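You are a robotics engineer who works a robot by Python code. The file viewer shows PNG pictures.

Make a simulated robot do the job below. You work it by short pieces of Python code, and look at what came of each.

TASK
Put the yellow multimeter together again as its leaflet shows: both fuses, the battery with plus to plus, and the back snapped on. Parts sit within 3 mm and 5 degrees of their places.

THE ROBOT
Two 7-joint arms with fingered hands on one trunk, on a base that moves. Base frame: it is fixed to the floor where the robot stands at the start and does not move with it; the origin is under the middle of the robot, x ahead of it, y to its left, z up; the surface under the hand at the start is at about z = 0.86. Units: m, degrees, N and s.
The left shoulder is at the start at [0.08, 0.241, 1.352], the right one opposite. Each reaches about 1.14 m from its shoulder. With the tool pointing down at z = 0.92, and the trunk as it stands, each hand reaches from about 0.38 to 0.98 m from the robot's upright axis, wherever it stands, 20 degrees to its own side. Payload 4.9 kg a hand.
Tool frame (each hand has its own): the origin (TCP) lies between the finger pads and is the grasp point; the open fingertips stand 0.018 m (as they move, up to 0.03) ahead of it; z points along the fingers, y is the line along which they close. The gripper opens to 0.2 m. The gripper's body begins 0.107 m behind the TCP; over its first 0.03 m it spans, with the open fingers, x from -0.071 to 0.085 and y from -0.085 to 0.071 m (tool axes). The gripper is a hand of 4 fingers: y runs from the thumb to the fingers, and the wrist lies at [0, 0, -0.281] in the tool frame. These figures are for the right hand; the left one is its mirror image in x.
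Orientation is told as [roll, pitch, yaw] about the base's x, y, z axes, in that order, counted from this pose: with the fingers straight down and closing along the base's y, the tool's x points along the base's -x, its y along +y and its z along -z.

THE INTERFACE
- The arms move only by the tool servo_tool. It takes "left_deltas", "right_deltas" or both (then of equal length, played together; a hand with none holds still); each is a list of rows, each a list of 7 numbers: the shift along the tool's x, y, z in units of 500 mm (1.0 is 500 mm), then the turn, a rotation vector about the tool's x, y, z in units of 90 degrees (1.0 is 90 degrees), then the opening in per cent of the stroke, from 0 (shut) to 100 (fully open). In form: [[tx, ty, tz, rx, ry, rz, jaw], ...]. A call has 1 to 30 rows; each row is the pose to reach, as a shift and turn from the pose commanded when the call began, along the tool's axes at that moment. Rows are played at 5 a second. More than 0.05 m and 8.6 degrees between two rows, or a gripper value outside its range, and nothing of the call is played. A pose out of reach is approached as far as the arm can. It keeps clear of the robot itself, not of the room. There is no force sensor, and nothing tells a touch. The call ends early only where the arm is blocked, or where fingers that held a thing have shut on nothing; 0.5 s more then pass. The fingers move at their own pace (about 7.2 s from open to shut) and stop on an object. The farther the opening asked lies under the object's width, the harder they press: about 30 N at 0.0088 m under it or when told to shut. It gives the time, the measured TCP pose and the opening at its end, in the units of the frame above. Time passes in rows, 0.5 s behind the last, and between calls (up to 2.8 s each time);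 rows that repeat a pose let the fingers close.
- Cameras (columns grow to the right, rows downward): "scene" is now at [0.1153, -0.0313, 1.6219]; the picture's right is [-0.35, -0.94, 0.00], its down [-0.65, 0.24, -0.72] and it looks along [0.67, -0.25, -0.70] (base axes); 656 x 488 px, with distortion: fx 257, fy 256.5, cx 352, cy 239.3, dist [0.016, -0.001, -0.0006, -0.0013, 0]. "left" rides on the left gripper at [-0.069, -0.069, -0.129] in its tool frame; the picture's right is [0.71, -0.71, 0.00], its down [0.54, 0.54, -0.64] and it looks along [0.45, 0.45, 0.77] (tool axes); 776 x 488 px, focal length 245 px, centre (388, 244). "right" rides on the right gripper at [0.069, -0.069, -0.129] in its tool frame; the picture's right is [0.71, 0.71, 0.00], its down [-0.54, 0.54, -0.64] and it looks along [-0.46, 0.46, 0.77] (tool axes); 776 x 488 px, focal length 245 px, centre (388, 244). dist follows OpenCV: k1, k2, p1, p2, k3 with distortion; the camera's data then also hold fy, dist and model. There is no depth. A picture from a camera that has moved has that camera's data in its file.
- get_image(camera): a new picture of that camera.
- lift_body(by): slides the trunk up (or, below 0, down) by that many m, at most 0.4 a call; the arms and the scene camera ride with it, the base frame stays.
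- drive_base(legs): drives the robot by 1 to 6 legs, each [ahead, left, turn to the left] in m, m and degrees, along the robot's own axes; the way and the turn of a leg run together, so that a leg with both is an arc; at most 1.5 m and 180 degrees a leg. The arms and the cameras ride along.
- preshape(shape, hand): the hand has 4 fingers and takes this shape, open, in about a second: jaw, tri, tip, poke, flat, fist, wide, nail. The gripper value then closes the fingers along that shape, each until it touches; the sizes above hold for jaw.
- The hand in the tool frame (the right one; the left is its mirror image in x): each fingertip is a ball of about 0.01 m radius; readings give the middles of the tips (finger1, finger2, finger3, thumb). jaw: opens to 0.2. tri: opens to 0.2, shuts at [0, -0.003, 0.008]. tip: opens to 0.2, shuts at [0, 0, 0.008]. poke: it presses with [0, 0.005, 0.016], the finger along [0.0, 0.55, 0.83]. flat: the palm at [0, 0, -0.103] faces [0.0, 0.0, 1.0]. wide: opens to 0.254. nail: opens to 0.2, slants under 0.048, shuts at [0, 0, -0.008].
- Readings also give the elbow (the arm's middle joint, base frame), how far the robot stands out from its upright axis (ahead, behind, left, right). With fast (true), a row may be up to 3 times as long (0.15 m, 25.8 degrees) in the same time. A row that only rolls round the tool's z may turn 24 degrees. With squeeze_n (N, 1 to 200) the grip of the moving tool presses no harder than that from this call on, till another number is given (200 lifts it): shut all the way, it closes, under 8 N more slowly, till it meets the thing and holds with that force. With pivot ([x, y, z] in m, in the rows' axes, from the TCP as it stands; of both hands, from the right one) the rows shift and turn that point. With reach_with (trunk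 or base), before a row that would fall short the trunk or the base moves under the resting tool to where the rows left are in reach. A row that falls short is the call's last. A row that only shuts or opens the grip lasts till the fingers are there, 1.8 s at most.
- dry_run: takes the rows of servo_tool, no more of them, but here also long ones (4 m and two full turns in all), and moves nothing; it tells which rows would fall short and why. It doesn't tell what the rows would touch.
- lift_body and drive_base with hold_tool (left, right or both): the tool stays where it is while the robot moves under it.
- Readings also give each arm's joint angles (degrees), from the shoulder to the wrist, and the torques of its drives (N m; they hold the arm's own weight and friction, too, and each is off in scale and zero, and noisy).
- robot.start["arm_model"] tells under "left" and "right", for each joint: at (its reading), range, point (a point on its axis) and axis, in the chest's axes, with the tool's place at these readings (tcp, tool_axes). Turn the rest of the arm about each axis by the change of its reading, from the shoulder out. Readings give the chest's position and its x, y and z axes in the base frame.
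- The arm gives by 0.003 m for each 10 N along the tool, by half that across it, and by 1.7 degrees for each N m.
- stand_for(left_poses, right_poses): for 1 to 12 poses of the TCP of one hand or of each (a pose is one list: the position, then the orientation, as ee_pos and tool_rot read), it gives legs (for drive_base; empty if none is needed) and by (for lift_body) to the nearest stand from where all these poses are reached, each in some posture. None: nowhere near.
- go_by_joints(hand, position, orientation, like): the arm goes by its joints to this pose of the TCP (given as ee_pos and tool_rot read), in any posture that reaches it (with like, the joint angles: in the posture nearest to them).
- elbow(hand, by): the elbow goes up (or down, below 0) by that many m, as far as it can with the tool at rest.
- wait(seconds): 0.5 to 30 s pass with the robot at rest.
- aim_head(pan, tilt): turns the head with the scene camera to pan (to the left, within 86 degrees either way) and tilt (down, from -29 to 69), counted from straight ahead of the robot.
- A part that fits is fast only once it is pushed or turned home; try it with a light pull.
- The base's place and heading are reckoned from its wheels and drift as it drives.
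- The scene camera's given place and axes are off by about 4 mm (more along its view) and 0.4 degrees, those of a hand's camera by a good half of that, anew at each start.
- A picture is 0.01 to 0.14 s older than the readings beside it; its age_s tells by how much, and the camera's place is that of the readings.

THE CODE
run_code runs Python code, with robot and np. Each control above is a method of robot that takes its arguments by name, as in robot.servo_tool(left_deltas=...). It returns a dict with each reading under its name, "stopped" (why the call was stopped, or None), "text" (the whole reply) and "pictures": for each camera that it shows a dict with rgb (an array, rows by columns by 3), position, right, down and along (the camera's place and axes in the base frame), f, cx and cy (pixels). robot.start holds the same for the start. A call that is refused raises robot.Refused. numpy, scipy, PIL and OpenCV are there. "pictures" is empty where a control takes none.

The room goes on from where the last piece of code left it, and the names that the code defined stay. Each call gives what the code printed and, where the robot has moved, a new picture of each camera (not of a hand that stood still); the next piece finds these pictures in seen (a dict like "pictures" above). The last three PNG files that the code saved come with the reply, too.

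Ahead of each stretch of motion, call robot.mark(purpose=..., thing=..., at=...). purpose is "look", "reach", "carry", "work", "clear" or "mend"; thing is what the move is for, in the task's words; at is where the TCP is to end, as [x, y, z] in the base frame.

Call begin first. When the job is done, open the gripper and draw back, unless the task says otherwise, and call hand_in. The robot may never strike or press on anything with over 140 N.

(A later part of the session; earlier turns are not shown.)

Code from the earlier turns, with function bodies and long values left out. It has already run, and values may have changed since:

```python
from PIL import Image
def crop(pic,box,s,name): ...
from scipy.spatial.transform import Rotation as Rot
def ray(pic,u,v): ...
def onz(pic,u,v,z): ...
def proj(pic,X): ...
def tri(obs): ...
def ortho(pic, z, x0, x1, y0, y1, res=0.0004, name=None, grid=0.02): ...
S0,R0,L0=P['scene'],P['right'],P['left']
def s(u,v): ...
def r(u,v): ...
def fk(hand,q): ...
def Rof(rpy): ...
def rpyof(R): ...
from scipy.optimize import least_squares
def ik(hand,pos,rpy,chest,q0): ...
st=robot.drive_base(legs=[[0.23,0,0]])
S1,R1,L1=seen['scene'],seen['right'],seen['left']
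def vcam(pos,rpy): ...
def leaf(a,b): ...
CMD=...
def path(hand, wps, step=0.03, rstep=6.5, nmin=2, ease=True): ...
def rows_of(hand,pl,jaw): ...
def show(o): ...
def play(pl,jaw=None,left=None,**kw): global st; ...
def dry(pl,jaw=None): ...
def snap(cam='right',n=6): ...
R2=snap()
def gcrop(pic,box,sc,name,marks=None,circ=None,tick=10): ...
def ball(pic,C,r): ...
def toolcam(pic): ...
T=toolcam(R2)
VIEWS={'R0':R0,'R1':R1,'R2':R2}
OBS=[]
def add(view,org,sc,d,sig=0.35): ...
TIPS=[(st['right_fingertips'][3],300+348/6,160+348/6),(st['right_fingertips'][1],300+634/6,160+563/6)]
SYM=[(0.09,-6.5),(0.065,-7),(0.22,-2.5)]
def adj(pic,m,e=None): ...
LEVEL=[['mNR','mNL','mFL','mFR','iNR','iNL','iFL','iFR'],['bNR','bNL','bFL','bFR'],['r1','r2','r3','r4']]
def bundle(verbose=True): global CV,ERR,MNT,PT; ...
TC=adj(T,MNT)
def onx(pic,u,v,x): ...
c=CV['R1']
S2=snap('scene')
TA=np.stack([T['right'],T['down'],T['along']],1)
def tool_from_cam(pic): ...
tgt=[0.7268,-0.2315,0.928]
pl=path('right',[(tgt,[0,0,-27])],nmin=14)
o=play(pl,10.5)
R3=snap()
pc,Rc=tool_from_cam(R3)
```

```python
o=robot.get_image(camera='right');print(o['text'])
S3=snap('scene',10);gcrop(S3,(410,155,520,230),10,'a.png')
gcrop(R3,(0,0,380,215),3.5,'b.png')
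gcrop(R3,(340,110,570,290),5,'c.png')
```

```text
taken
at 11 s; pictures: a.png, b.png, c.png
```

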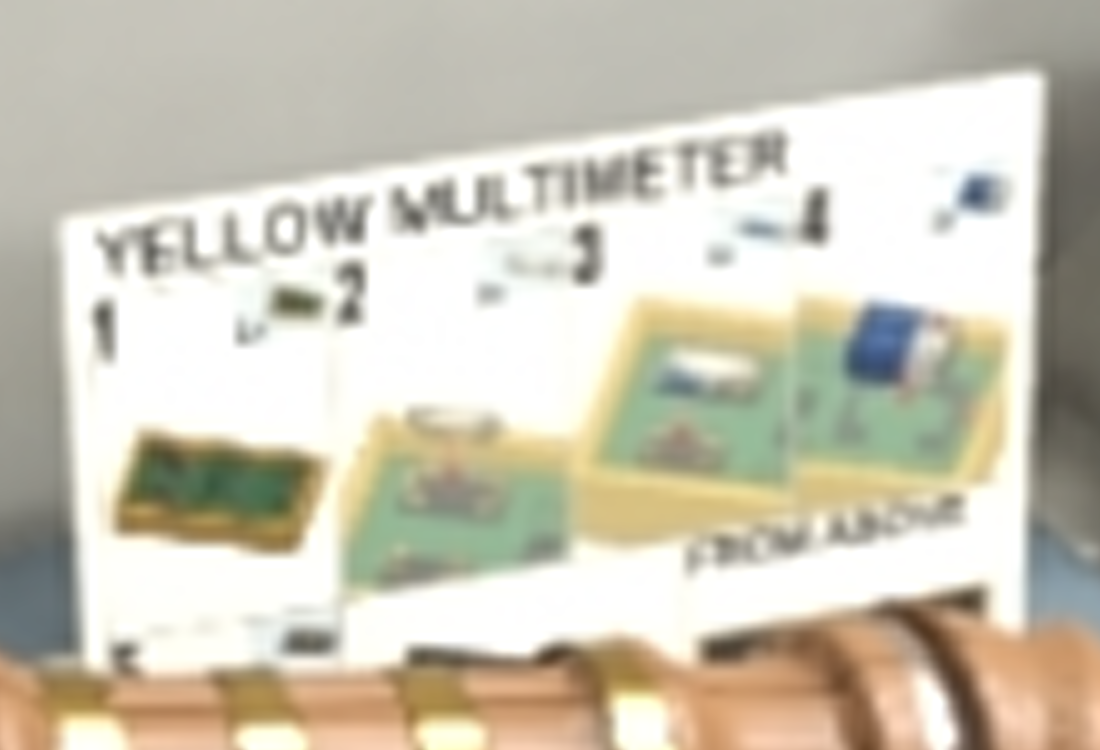

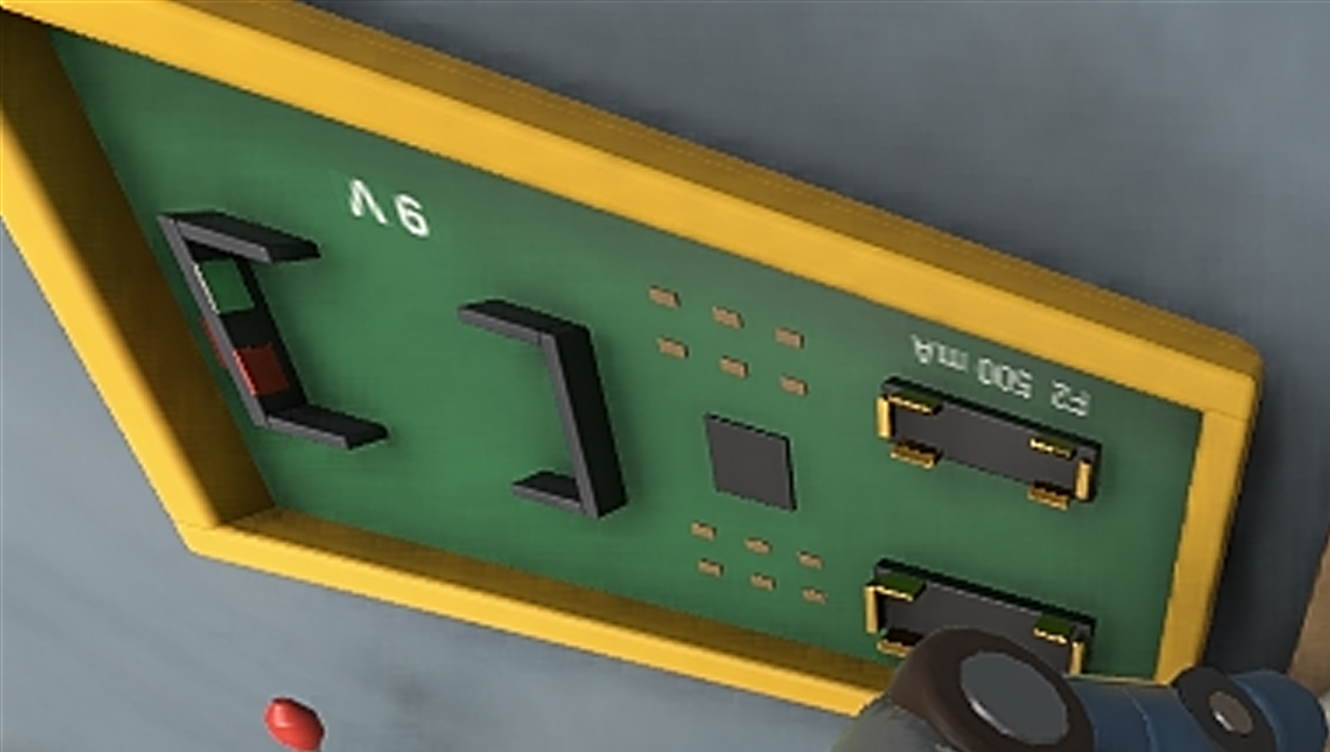

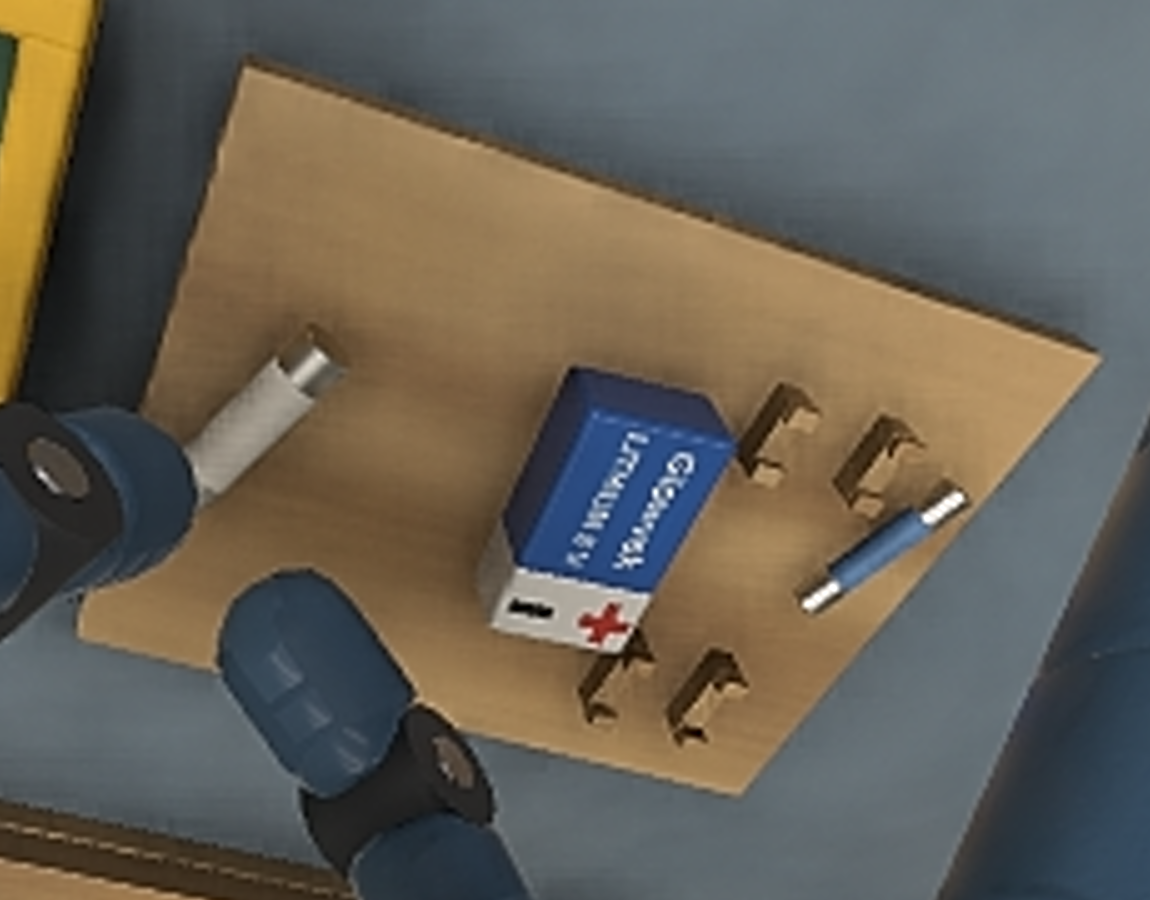

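```python
VIEWS['R3']=R3
add('R3',(0,0),3.5,dict(mNL=(1261,377),mFR=(184,551),iNL=(1203,411),iFR=(220,526),chip=(751,463),r1=(663,297),r2=(789,340),r3=(710,569),r4=(814,597)),0.4)
add('R3',(340,110),5,dict(bNR=(243,66),bNL=(1104,357),bFL=(740,797),bFR=(75,637),batp=(603,625),batm=(531,608),f2c=(884,548)),0.4)
add('R3',(0,0),1,dict(hole=(379,309),rackNL=(475,308)),1.0)
bundle()
TC=adj(T,MNT)
for x in (0.0115,0.0125):
    print(x,'thumb DIP',onx(TC,351.7,203.4,x),'f2 DIP',onx(TC,430.5,262.3,x),'| nail:',onx(TC,331,186.3,x),onx(TC,440.5,275,x))
R3b=snap();print(np.abs(R3b['rgb'].astype(int)-R3['rgb'])[180:290,320:460].mean())
gcrop(R3b,(300,130,480,290),6,'a.png',circ=[ball(TC,np.array(c),0.01) for c in [(0,0.0205,0.008),(0,-0.0205,0.008)]])
```

```text
rms 0.49 max 1.6 mount [ 0.0018  0.0002 -0.002  -0.0016  0.0028  0.003 ] +- [0.0004 0.0006 0.0021 0.0022 0.002  0.0028]
R0 [-0.0023  0.0001  0.0004  0.0011  0.0005 -0.0001]
R1 [ 0.0001 -0.0001 -0.0003 -0.0008 -0.0003  0.0006]
R2 [ 0.0001  0.0004 -0.0001  0.0005 -0.0002  0.0006]
R3 [-0.0001 -0.0003  0.0002  0.0003  0.0002 -0.0012]
bFL [ 0.7836 -0.0985  0.8713] [0.0013 0.001  0.0017]
bFR [ 0.7838 -0.2474  0.8713] [0.0012 0.0007 0.0017]
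bNL [ 0.6746 -0.0992  0.8713] [0.0014 0.0011 0.0017]
bNR [ 0.6755 -0.2478  0.8713] [0.0012 0.0007 0.0017]
batm [ 0.7394 -0.1745  0.8886] [0.0013 0.0009 0.0019]
batp [ 0.7383 -0.1613  0.8894] [0.0013 0.0009 0.0019]
chip [ 0.713  -0.358   0.8848] [0.0012 0.0007 0.0016]
f1c [ 0.7257 -0.2305  0.878 ] [0.0012 0.0008 0.0019]
f2c [ 0.7162 -0.113   0.8752] [0.0013 0.0012 0.002 ]
hole [ 0.8766 -0.1958  0.8799] [0.0015 0.001  0.0021]
iFL [ 0.7509 -0.2764  0.8949] [0.0011 0.0007 0.0016]
iFR [ 0.7505 -0.449   0.8949] [0.0012 0.0009 0.0016]
iNL [ 0.6752 -0.2767  0.8949] [0.0012 0.0007 0.0016]
iNR [ 0.6756 -0.4491  0.895 ] [0.0013 0.0009 0.0016]
mFL [ 0.7586 -0.2687  0.895 ] [0.0011 0.0007 0.0016]
mFR [ 0.7582 -0.4574  0.895 ] [0.0012 0.0009 0.0016]
mNL [ 0.6672 -0.2685  0.8949] [0.0012 0.0007 0.0016]
mNR [ 0.6678 -0.4569  0.8948] [0.0013 0.0009 0.0016]
plus [ 0.7306 -0.4424  0.8844] [0.0012 0.0009 0.0017]
r1 [ 0.6883 -0.3688  0.8849] [0.0012 0.0008 0.0016]
r2 [ 0.6885 -0.3489  0.885 ] [0.0012 0.0007 0.0016]
r3 [ 0.738  -0.3688  0.8849] [0.0012 0.0007 0.0016]
r4 [ 0.738  -0.3489  0.8849] [0.0012 0.0007 0.0016]
rackNL [ 0.8431 -0.0805  0.8777] [0.0017 0.0015 0.0023]
rackNR [ 0.844  -0.308   0.8762] [0.0017 0.0013 0.0027]
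red [ 0.9612 -0.2409  0.8848] [0.0018 0.0011 0.0023]
rotor [ 0.8776 -0.2698  0.95  ] [0.0013 0.0008 0.0019]
tube [ 0.877  -0.121   0.9493] [0.0016 0.0013 0.002 ]
0.0115 thumb DIP [ 0.0115 -0.035  -0.0197] f2 DIP [ 0.0115  0.0311 -0.0158] | nail: [ 0.0115 -0.0483 -0.0191] [ 0.0115  0.0404 -0.021 ]
0.0125 thumb DIP [ 0.0125 -0.0355 -0.0215] f2 DIP [ 0.0125  0.0294 -0.0177] | nail: [ 0.0125 -0.0487 -0.021 ] [ 0.0125  0.0385 -0.0228]
3.4095670995670995
at 11 s; pictures: a.png
```

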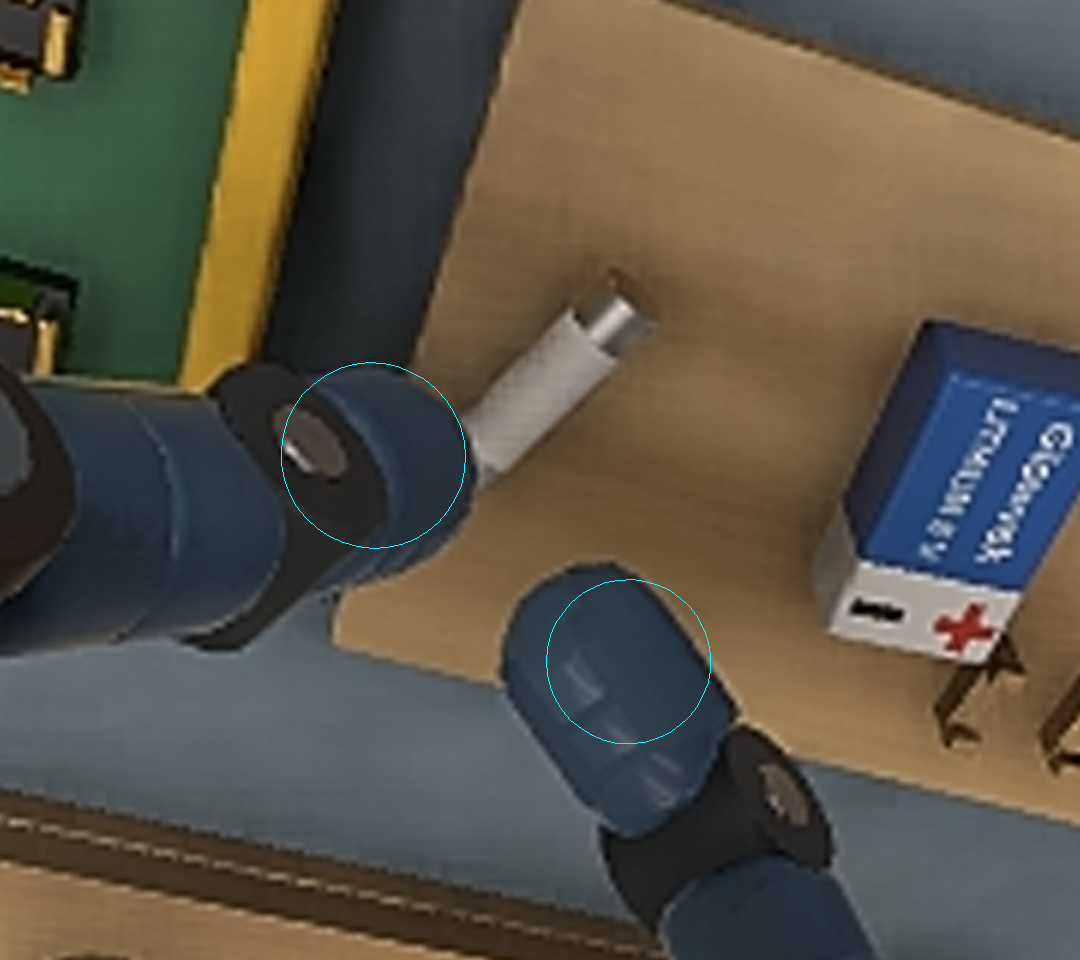

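```python
c=CV['R3']
A=onz(c,300+596/6,130+333/6,0.8765);B=onz(c,300+481/6,130+447/6,0.8765);E=onz(c,300+635/6,130+294/6,0.8765);d=B-A
print(A,B,E,(A+B)/2,np.degrees(np.arctan2(d[1],d[0])))
ortho(c,0.8765,0.68,0.78,-0.28,-0.09,0.00016,'b.png',0.01)
pl=path('right',[([0.7262,-0.2285,0.906],[0,0,-26])],nmin=4)
o=play(pl,13)
R4=snap();pc,Rc=tool_from_cam(R4);print(pc,rpyof(Rc))
gcrop(R4,(300,130,480,290),6,'a.png',circ=[ball(TC,np.array(c),0.01) for c in st['right_fingertips']])
```

```text
[ 0.716  -0.2257  0.8765] [ 0.7377 -0.2355  0.8765] [ 0.7091 -0.2227  0.8765] [ 0.7268 -0.2306  0.8765] -24.200868646659053
t 12.6 stopped None | cmd [ 0.7262 -0.2285  0.906 ] [  0.   0. -26.] | meas [0.7264, -0.2286, 0.9039] [-0.1, 0.0, -26.4] w 0.0248
  tips [[0.1456, 0.0006, -0.013], [-0.0004, 0.0228, 0.0083], [-0.1465, 0.0011, -0.0119], [-0.0002, -0.0232, 0.0085]]
  q [62.1, 74.4, -106.3, 128.8, 67.5, -87.6, 5.8] tau [-0.8, 23.35, 11.36, 5.42, 0.13, -0.28, -0.08] chest [0.2318, -0.0021, 1.3514]
[ 0.7261 -0.2286  0.9061] [ -0.0782  -0.0486 -26.1832]
at 13 s; pictures: scene, right, b.png, a.png
```

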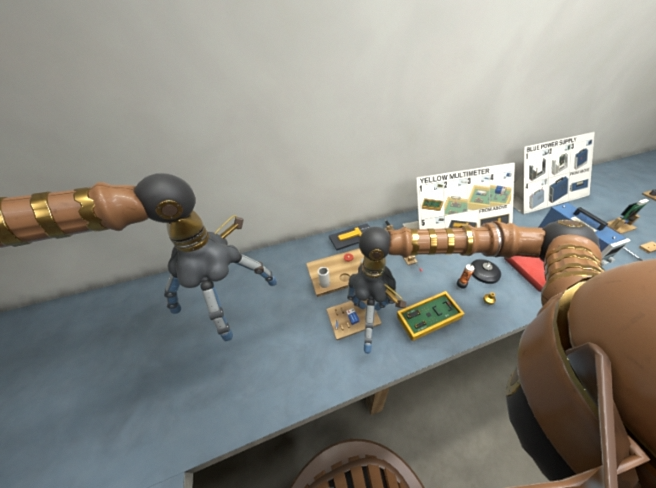

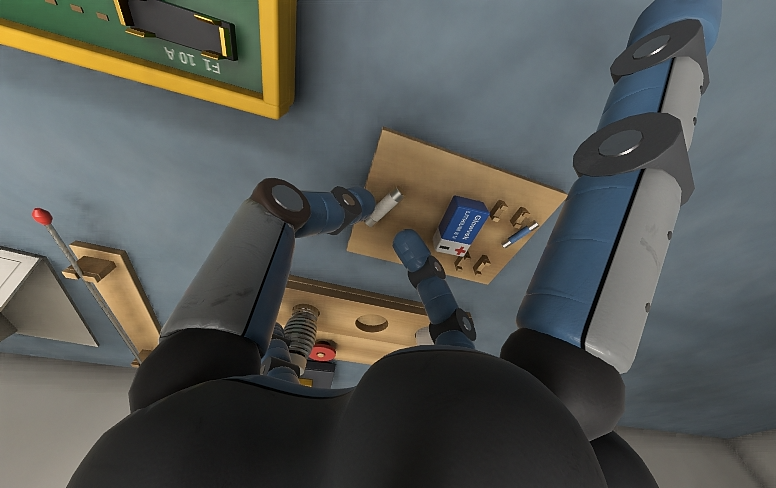

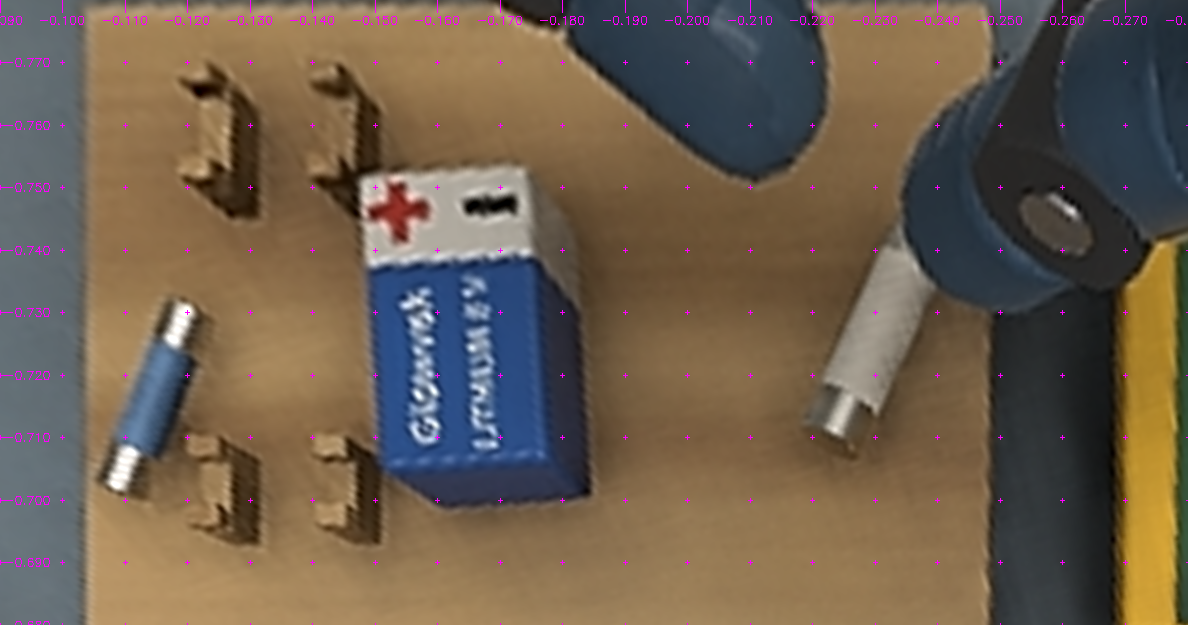

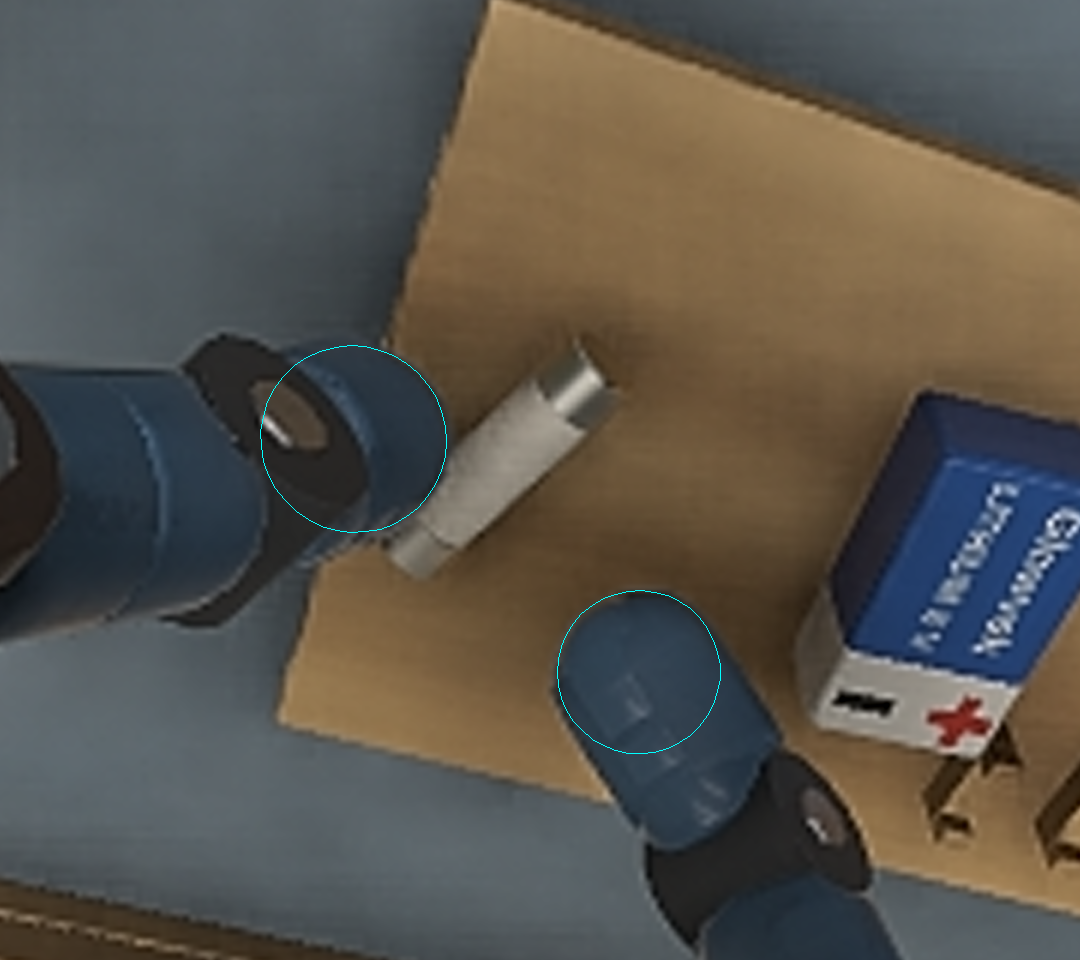

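```python
S4=snap('scene',8);R4b=snap()
print('change since last picture',np.abs(R4b['rgb'].astype(int)-R4['rgb'])[0:130,0:310].mean(),np.abs(R4b['rgb'].astype(int)-R4['rgb'])[130:290,350:560].mean())
a=ortho(S3,0.895,0.48,0.9,-0.7,-0.05,0.0007,None,0.05);b=ortho(S4,0.895,0.48,0.9,-0.7,-0.05,0.0007,None,0.05)
Image.fromarray(np.vstack([a,b])).save('a.png')
gcrop(R4b,(0,0,320,140),4,'b.png')
c=adj(R4b,MNT)
print(onz(c,278,119,0.895),onz(c,0,44,0.895),onz(c,281,0,0.895))
gcrop(R4b,(335,115,575,295),5,'c.png')
```

```text
change since last picture 1.6797684036393714 1.5986309523809523
[ 0.6817 -0.3027  0.895 ] [ 0.6898 -0.4217  0.895 ] [ 0.6348 -0.3037  0.895 ]
at 13 s; pictures: a.png, b.png, c.png
```

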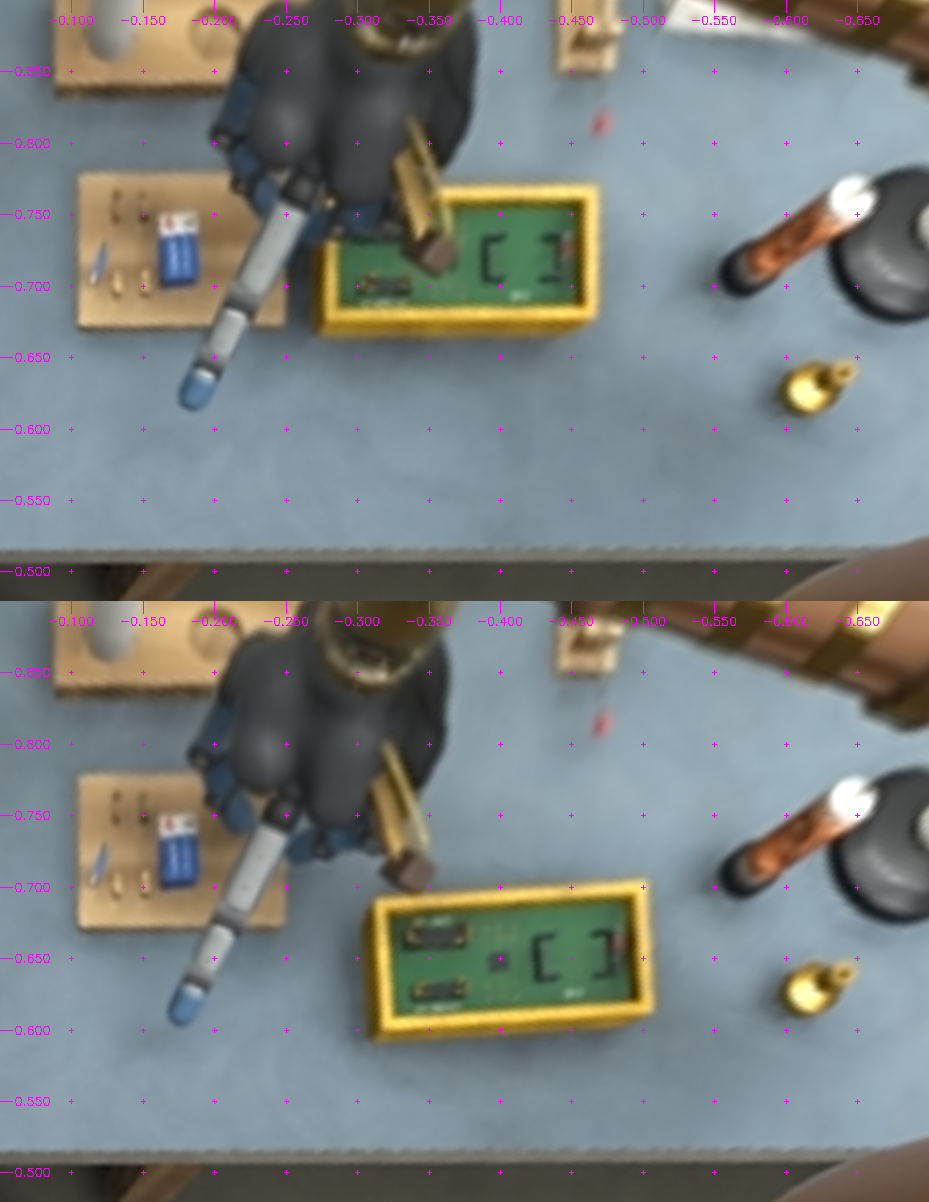

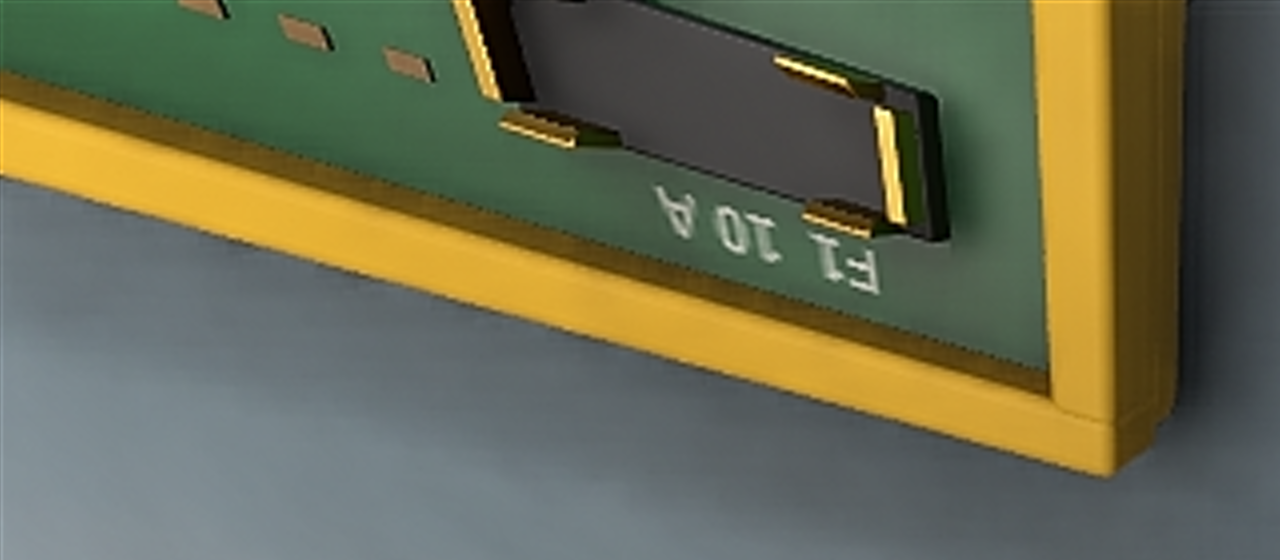

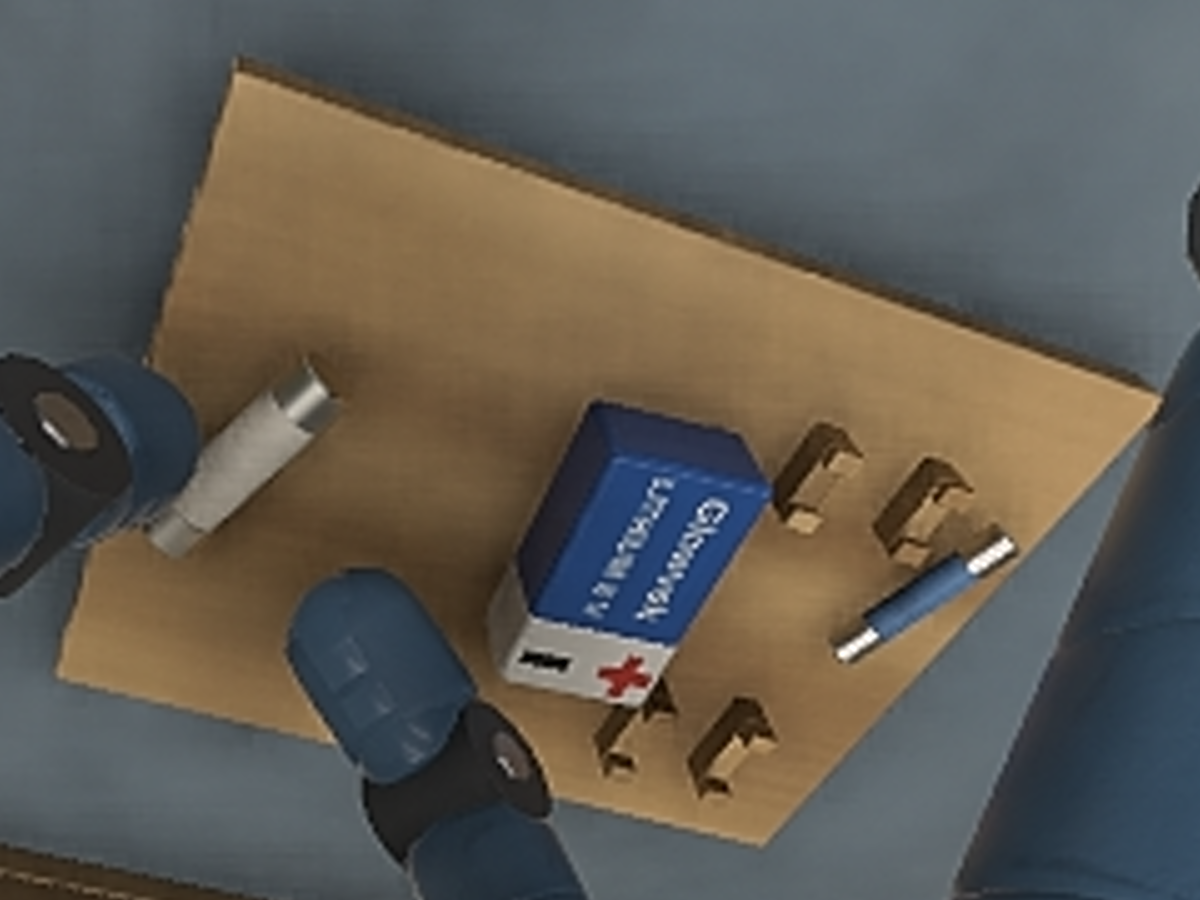

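```python
VIEWS['R4']=R4b
add('R4',(335,115),5,dict(bNR=(233,69),bNL=(1163,397),bFL=(763,847),bFR=(55,677),batp=(625,677),batm=(545,661),f2c=(923,598)),0.4)
TIPS+= [((0,-0.023,0.0082),300+354/6,130+437/6),((0,0.023,0.0082),300+636/6,130+673/6)]
bundle(['bNR','bFR','f2c','mNL','chip']);TC=adj(T,MNT)
c=CV['R4'];zb=PT['bNR'][2]
A=onz(c,335+291/5,115+413/5,zb+0.0052);B=onz(c,335+187/5,115+515/5,zb+0.0052);E=onz(c,335+323/5,115+377/5,zb+0.0052);F=onz(c,335+163/5,115+542/5,zb+0.0052);d=F-E
print((A+B)/2,(E+F)/2,np.linalg.norm(d),np.degrees(np.arctan2(d[1],d[0])))
g=((A+B)/2+(E+F)/2)/2
pl=path('right',[([g[0],g[1],zb+0.0182],[0,0,-25.5])],nmin=4)
o=play(pl,11)
R5=snap();pc,Rc=tool_from_cam(R5);print(pc,rpyof(Rc))
gcrop(R5,(320,150,460,280),7,'a.png',circ=[ball(TC,np.array(c),0.01) for c in st['right_fingertips']],marks=proj(TC,[[0,0,0.013],[0.019,0,0.013],[-0.019,0,0.013]]))
```

```text
rms 0.49 max 1.6 mount [ 0.0019  0.0004 -0.0023 -0.0013  0.0032  0.0032] +- [0.0004 0.0005 0.0019 0.0021 0.002  0.0028]
R0 [-0.0026 -0.0001  0.0004  0.0011  0.0004  0.0002]
R1 [ 0.0001 -0.0001 -0.0003 -0.001  -0.0005  0.0007]
R2 [ 0.0001  0.0005 -0.0002  0.0004 -0.0001  0.0008]
R3 [-0.0002 -0.0002 -0.      0.0001  0.0004 -0.0009]
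R4 [ 0.0001 -0.0001  0.0003  0.0005 -0.     -0.0006]
bFR [ 0.7838 -0.247   0.8708] [0.0011 0.0006 0.0016]
bNR [ 0.6752 -0.2476  0.8708] [0.0011 0.0006 0.0016]
chip [ 0.7128 -0.358   0.8846] [0.0011 0.0006 0.0015]
f2c [ 0.716  -0.1127  0.8751] [0.0012 0.001  0.0018]
mNL [ 0.6669 -0.2683  0.8946] [0.0011 0.0006 0.0015]
[ 0.7278 -0.23    0.876 ] [ 0.7273 -0.2299  0.876 ] 0.03835080254917614 -21.593713233278887
t 14.0 stopped None | cmd [ 0.7276 -0.23    0.889 ] [  0.    0.  -25.5] | meas [0.7295, -0.2305, 0.8896] [-0.1, 0.1, -25.9] w 0.0224
  tips [[0.1416, -0.0002, -0.0089], [0.0001, 0.0205, 0.0068], [-0.1399, 0.0006, -0.0097], [-0.0001, -0.0195, 0.0078]]
  q [62.1, 73.5, -107.8, 127.5, 65.9, -86.6, 4.5] tau [-0.22, 23.52, 11.35, 5.72, 0.1, -0.23, -0.09] chest [0.2317, -0.0022, 1.3514]
[ 0.7292 -0.2295  0.8905] [ -0.0687   0.1098 -25.7335]
at 14 s; pictures: scene, right, a.png
```

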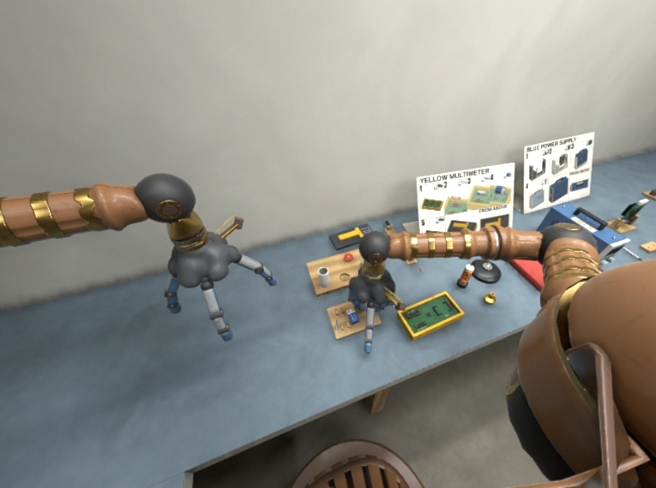

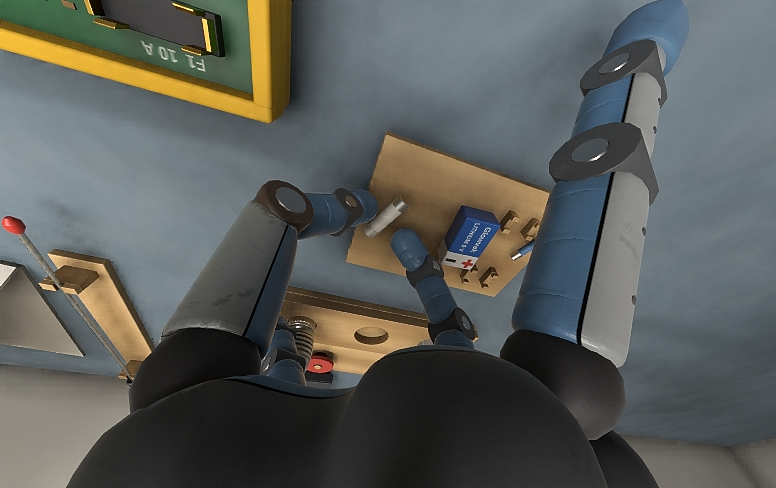

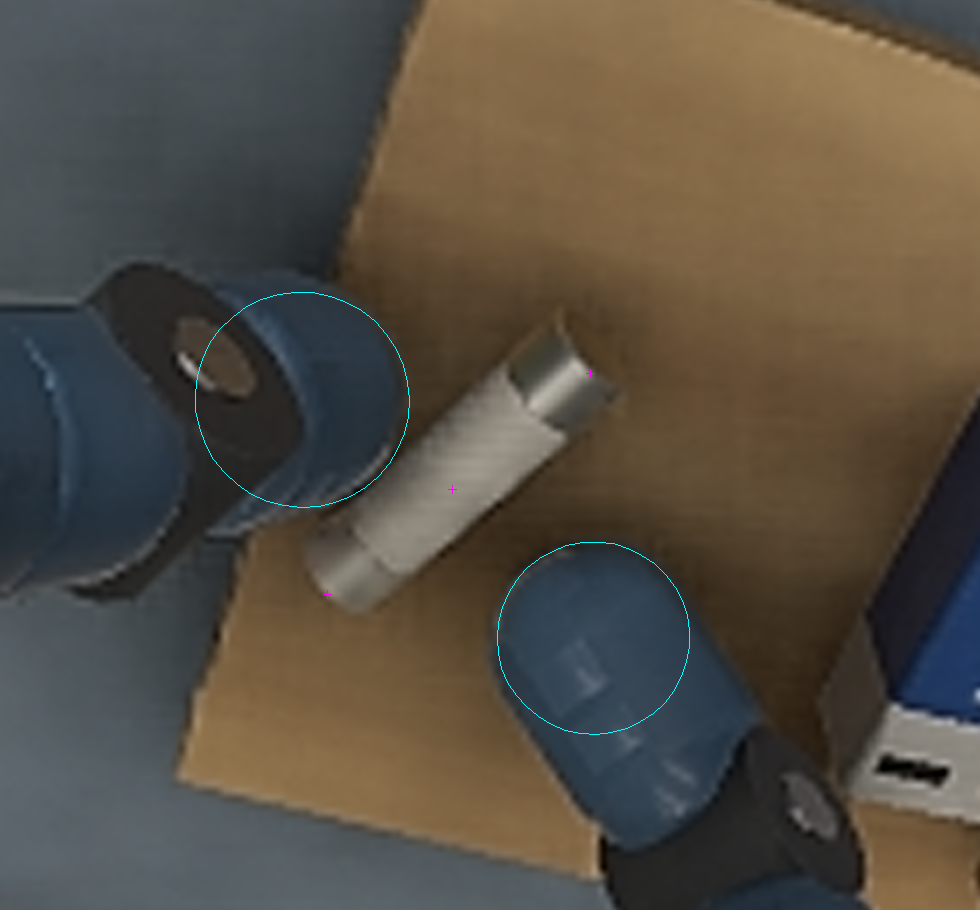

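```python
p,R=CMD['right'];p=p+[-0.0005,0,-0.0008]
o=play([(p,R),(p,R),(p,R)],[11,0,0],squeeze_n=6)
R6=snap();pc,Rc=tool_from_cam(R6);print(pc,rpyof(Rc))
gcrop(R6,(320,150,460,280),7,'a.png',circ=[ball(TC,np.array(c),0.01) for c in st['right_fingertips']],marks=proj(TC,[[0,0,0.013],[0.019,0,0.013],[-0.019,0,0.013]]))
```

```text
t 15.8 stopped None | cmd [ 0.7271 -0.23    0.8882] [  0.    0.  -25.5] | meas [0.7276, -0.2298, 0.8875] [0.0, 0.0, -25.9] w 0.0061
  tips [[0.1348, 0.0007, -0.0044], [-0.0004, 0.0126, 0.0066], [-0.1344, -0.0009, -0.0033], [0.0006, -0.0099, 0.0077]]
  q [62.3, 73.4, -108.0, 127.6, 65.8, -86.5, 4.5] tau [-0.6, 23.55, 10.76, 5.31, 0.21, -0.36, -0.11] chest [0.2316, -0.002, 1.3514]
[ 0.7273 -0.2302  0.8886] [ -0.0936   0.0191 -25.7646]
at 16 s; pictures: scene, right, a.png
```

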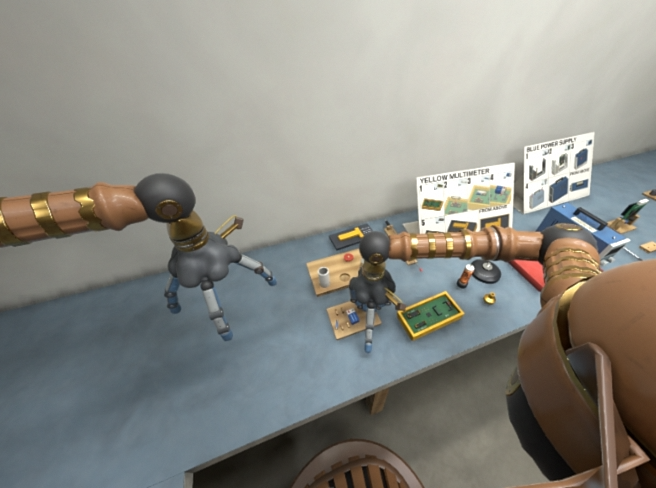

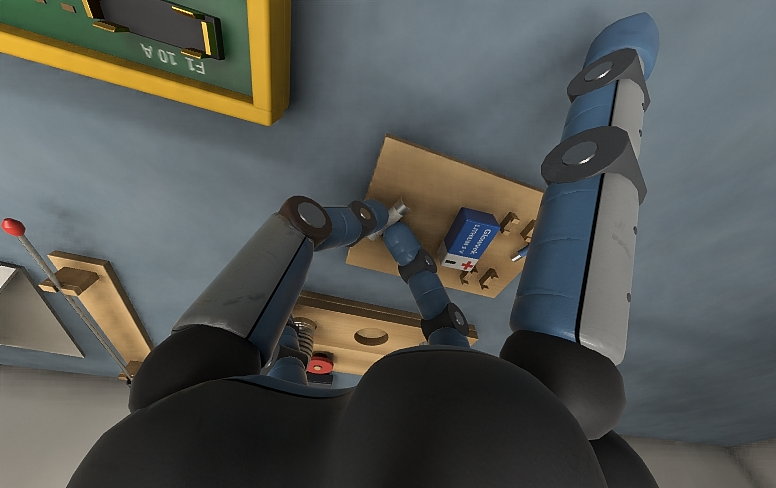

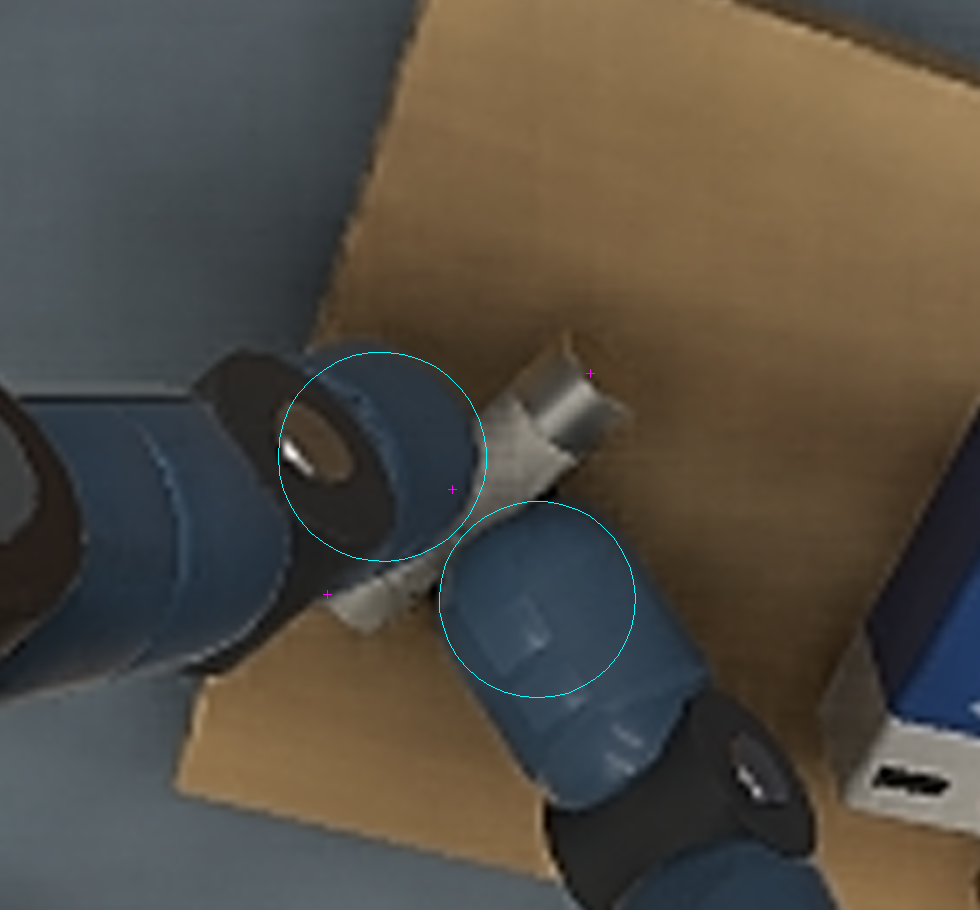

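```python
robot.mark(purpose='carry',thing='white 10 A fuse',at=[0.659,-0.351,0.908])
p,R=CMD['right']
o=play([(p+[0,0,0.003],R),(p+[0,0,0.008],R)])
R7=snap();pc,Rc=tool_from_cam(R7);print(pc,rpyof(Rc))
gcrop(R7,(320,150,460,280),7,'a.png',circ=[ball(TC,np.array(c),0.01) for c in st['right_fingertips']],marks=proj(TC,[[0,0,0.013],[0.019,0,0.013],[-0.019,0,0.013]]))
```

```text
t 16.7 stopped None | cmd [ 0.7271 -0.23    0.8962] [  0.    0.  -25.5] | meas [0.727, -0.2317, 0.8942] [0.0, 0.0, -25.9] w 0.0052
  tips [[0.131, 0.0, -0.0016], [-0.0002, 0.0091, 0.0058], [-0.1312, 0.0, -0.0009], [0.0004, -0.0081, 0.0066]]
  q [62.4, 73.8, -107.2, 128.1, 66.5, -87.0, 4.6] tau [-0.94, 23.28, 11.37, 5.17, 0.28, -0.37, -0.11] chest [0.2316, -0.0022, 1.3514]
[ 0.7274 -0.2324  0.897 ] [ -0.0258   0.0965 -25.8068]
at 17 s; pictures: scene, right, a.png
```

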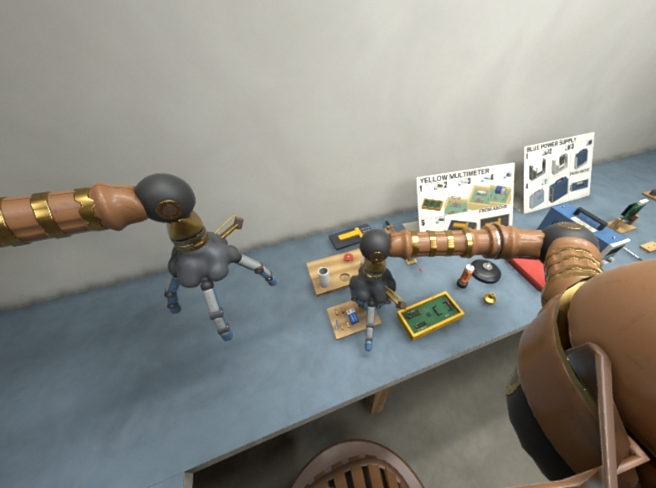

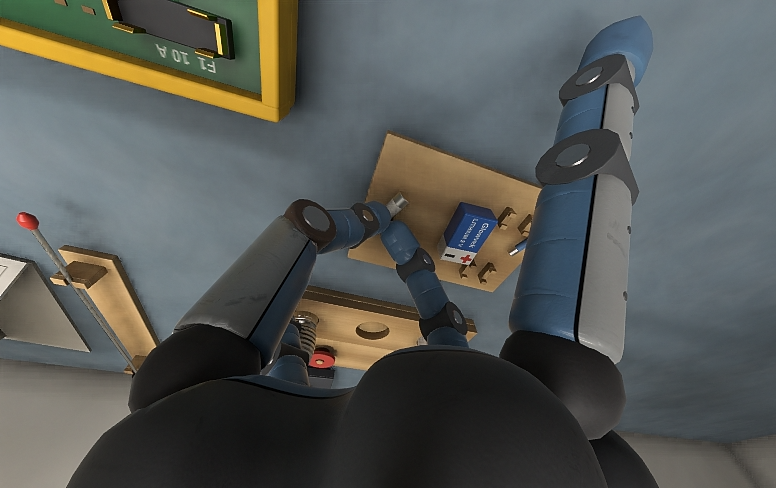

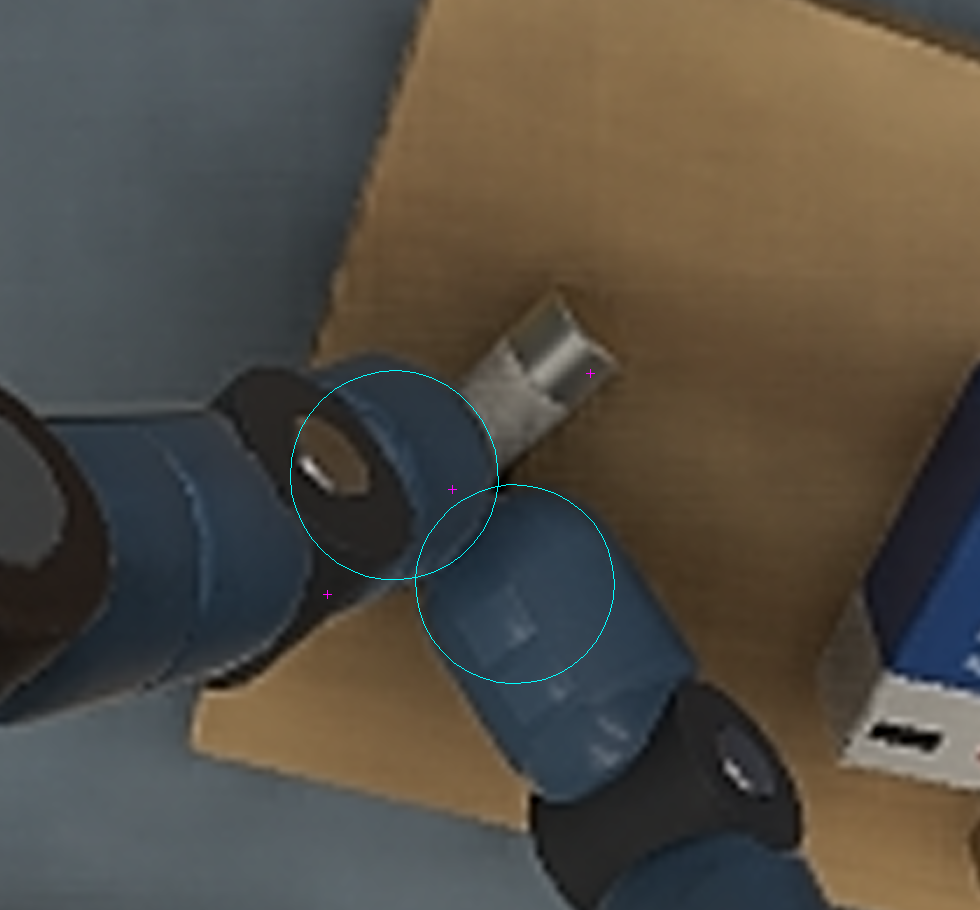

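```python
tips0=robot.start['right_fingertips']
Rm=dict(R1);Rm['rgb']=R1['rgb']
ims=[]
for C in tips0:
    u,v=proj(TC,C)[0];box=(int(u)-40,int(v)-40,int(u)+40,int(v)+40);print(C,u,v,box)
    gcrop(R0 if C[1]>0.05 or C[0]>0.05 else R1,box,6,'t.png',circ=[ball(TC,np.array(C),0.01)]);ims.append(np.array(Image.open('t.png')))
import os;os.remove('t.png')
Image.fromarray(np.vstack([np.hstack([ims[3],ims[0]]),np.hstack([ims[2],ims[1]])])).save('a.png')
gcrop(R6,(335,115,575,305),5,'b.png')
```

```text
[0.1093, 0.0004, 0.0077] 540.7839146189982 95.7861049719873 (500, 55, 580, 135)
[0.0003, 0.1092, 0.0074] 471.79150806460757 294.47698046923426 (431, 254, 511, 334)
[-0.1088, -0.0005, 0.0079] 298.8219129877555 294.38985331437584 (258, 254, 338, 334)
[0.0004, -0.1101, 0.0078] 223.60064751848267 93.46095148207331 (183, 53, 263, 133)
at 17 s; pictures: a.png, b.png
```

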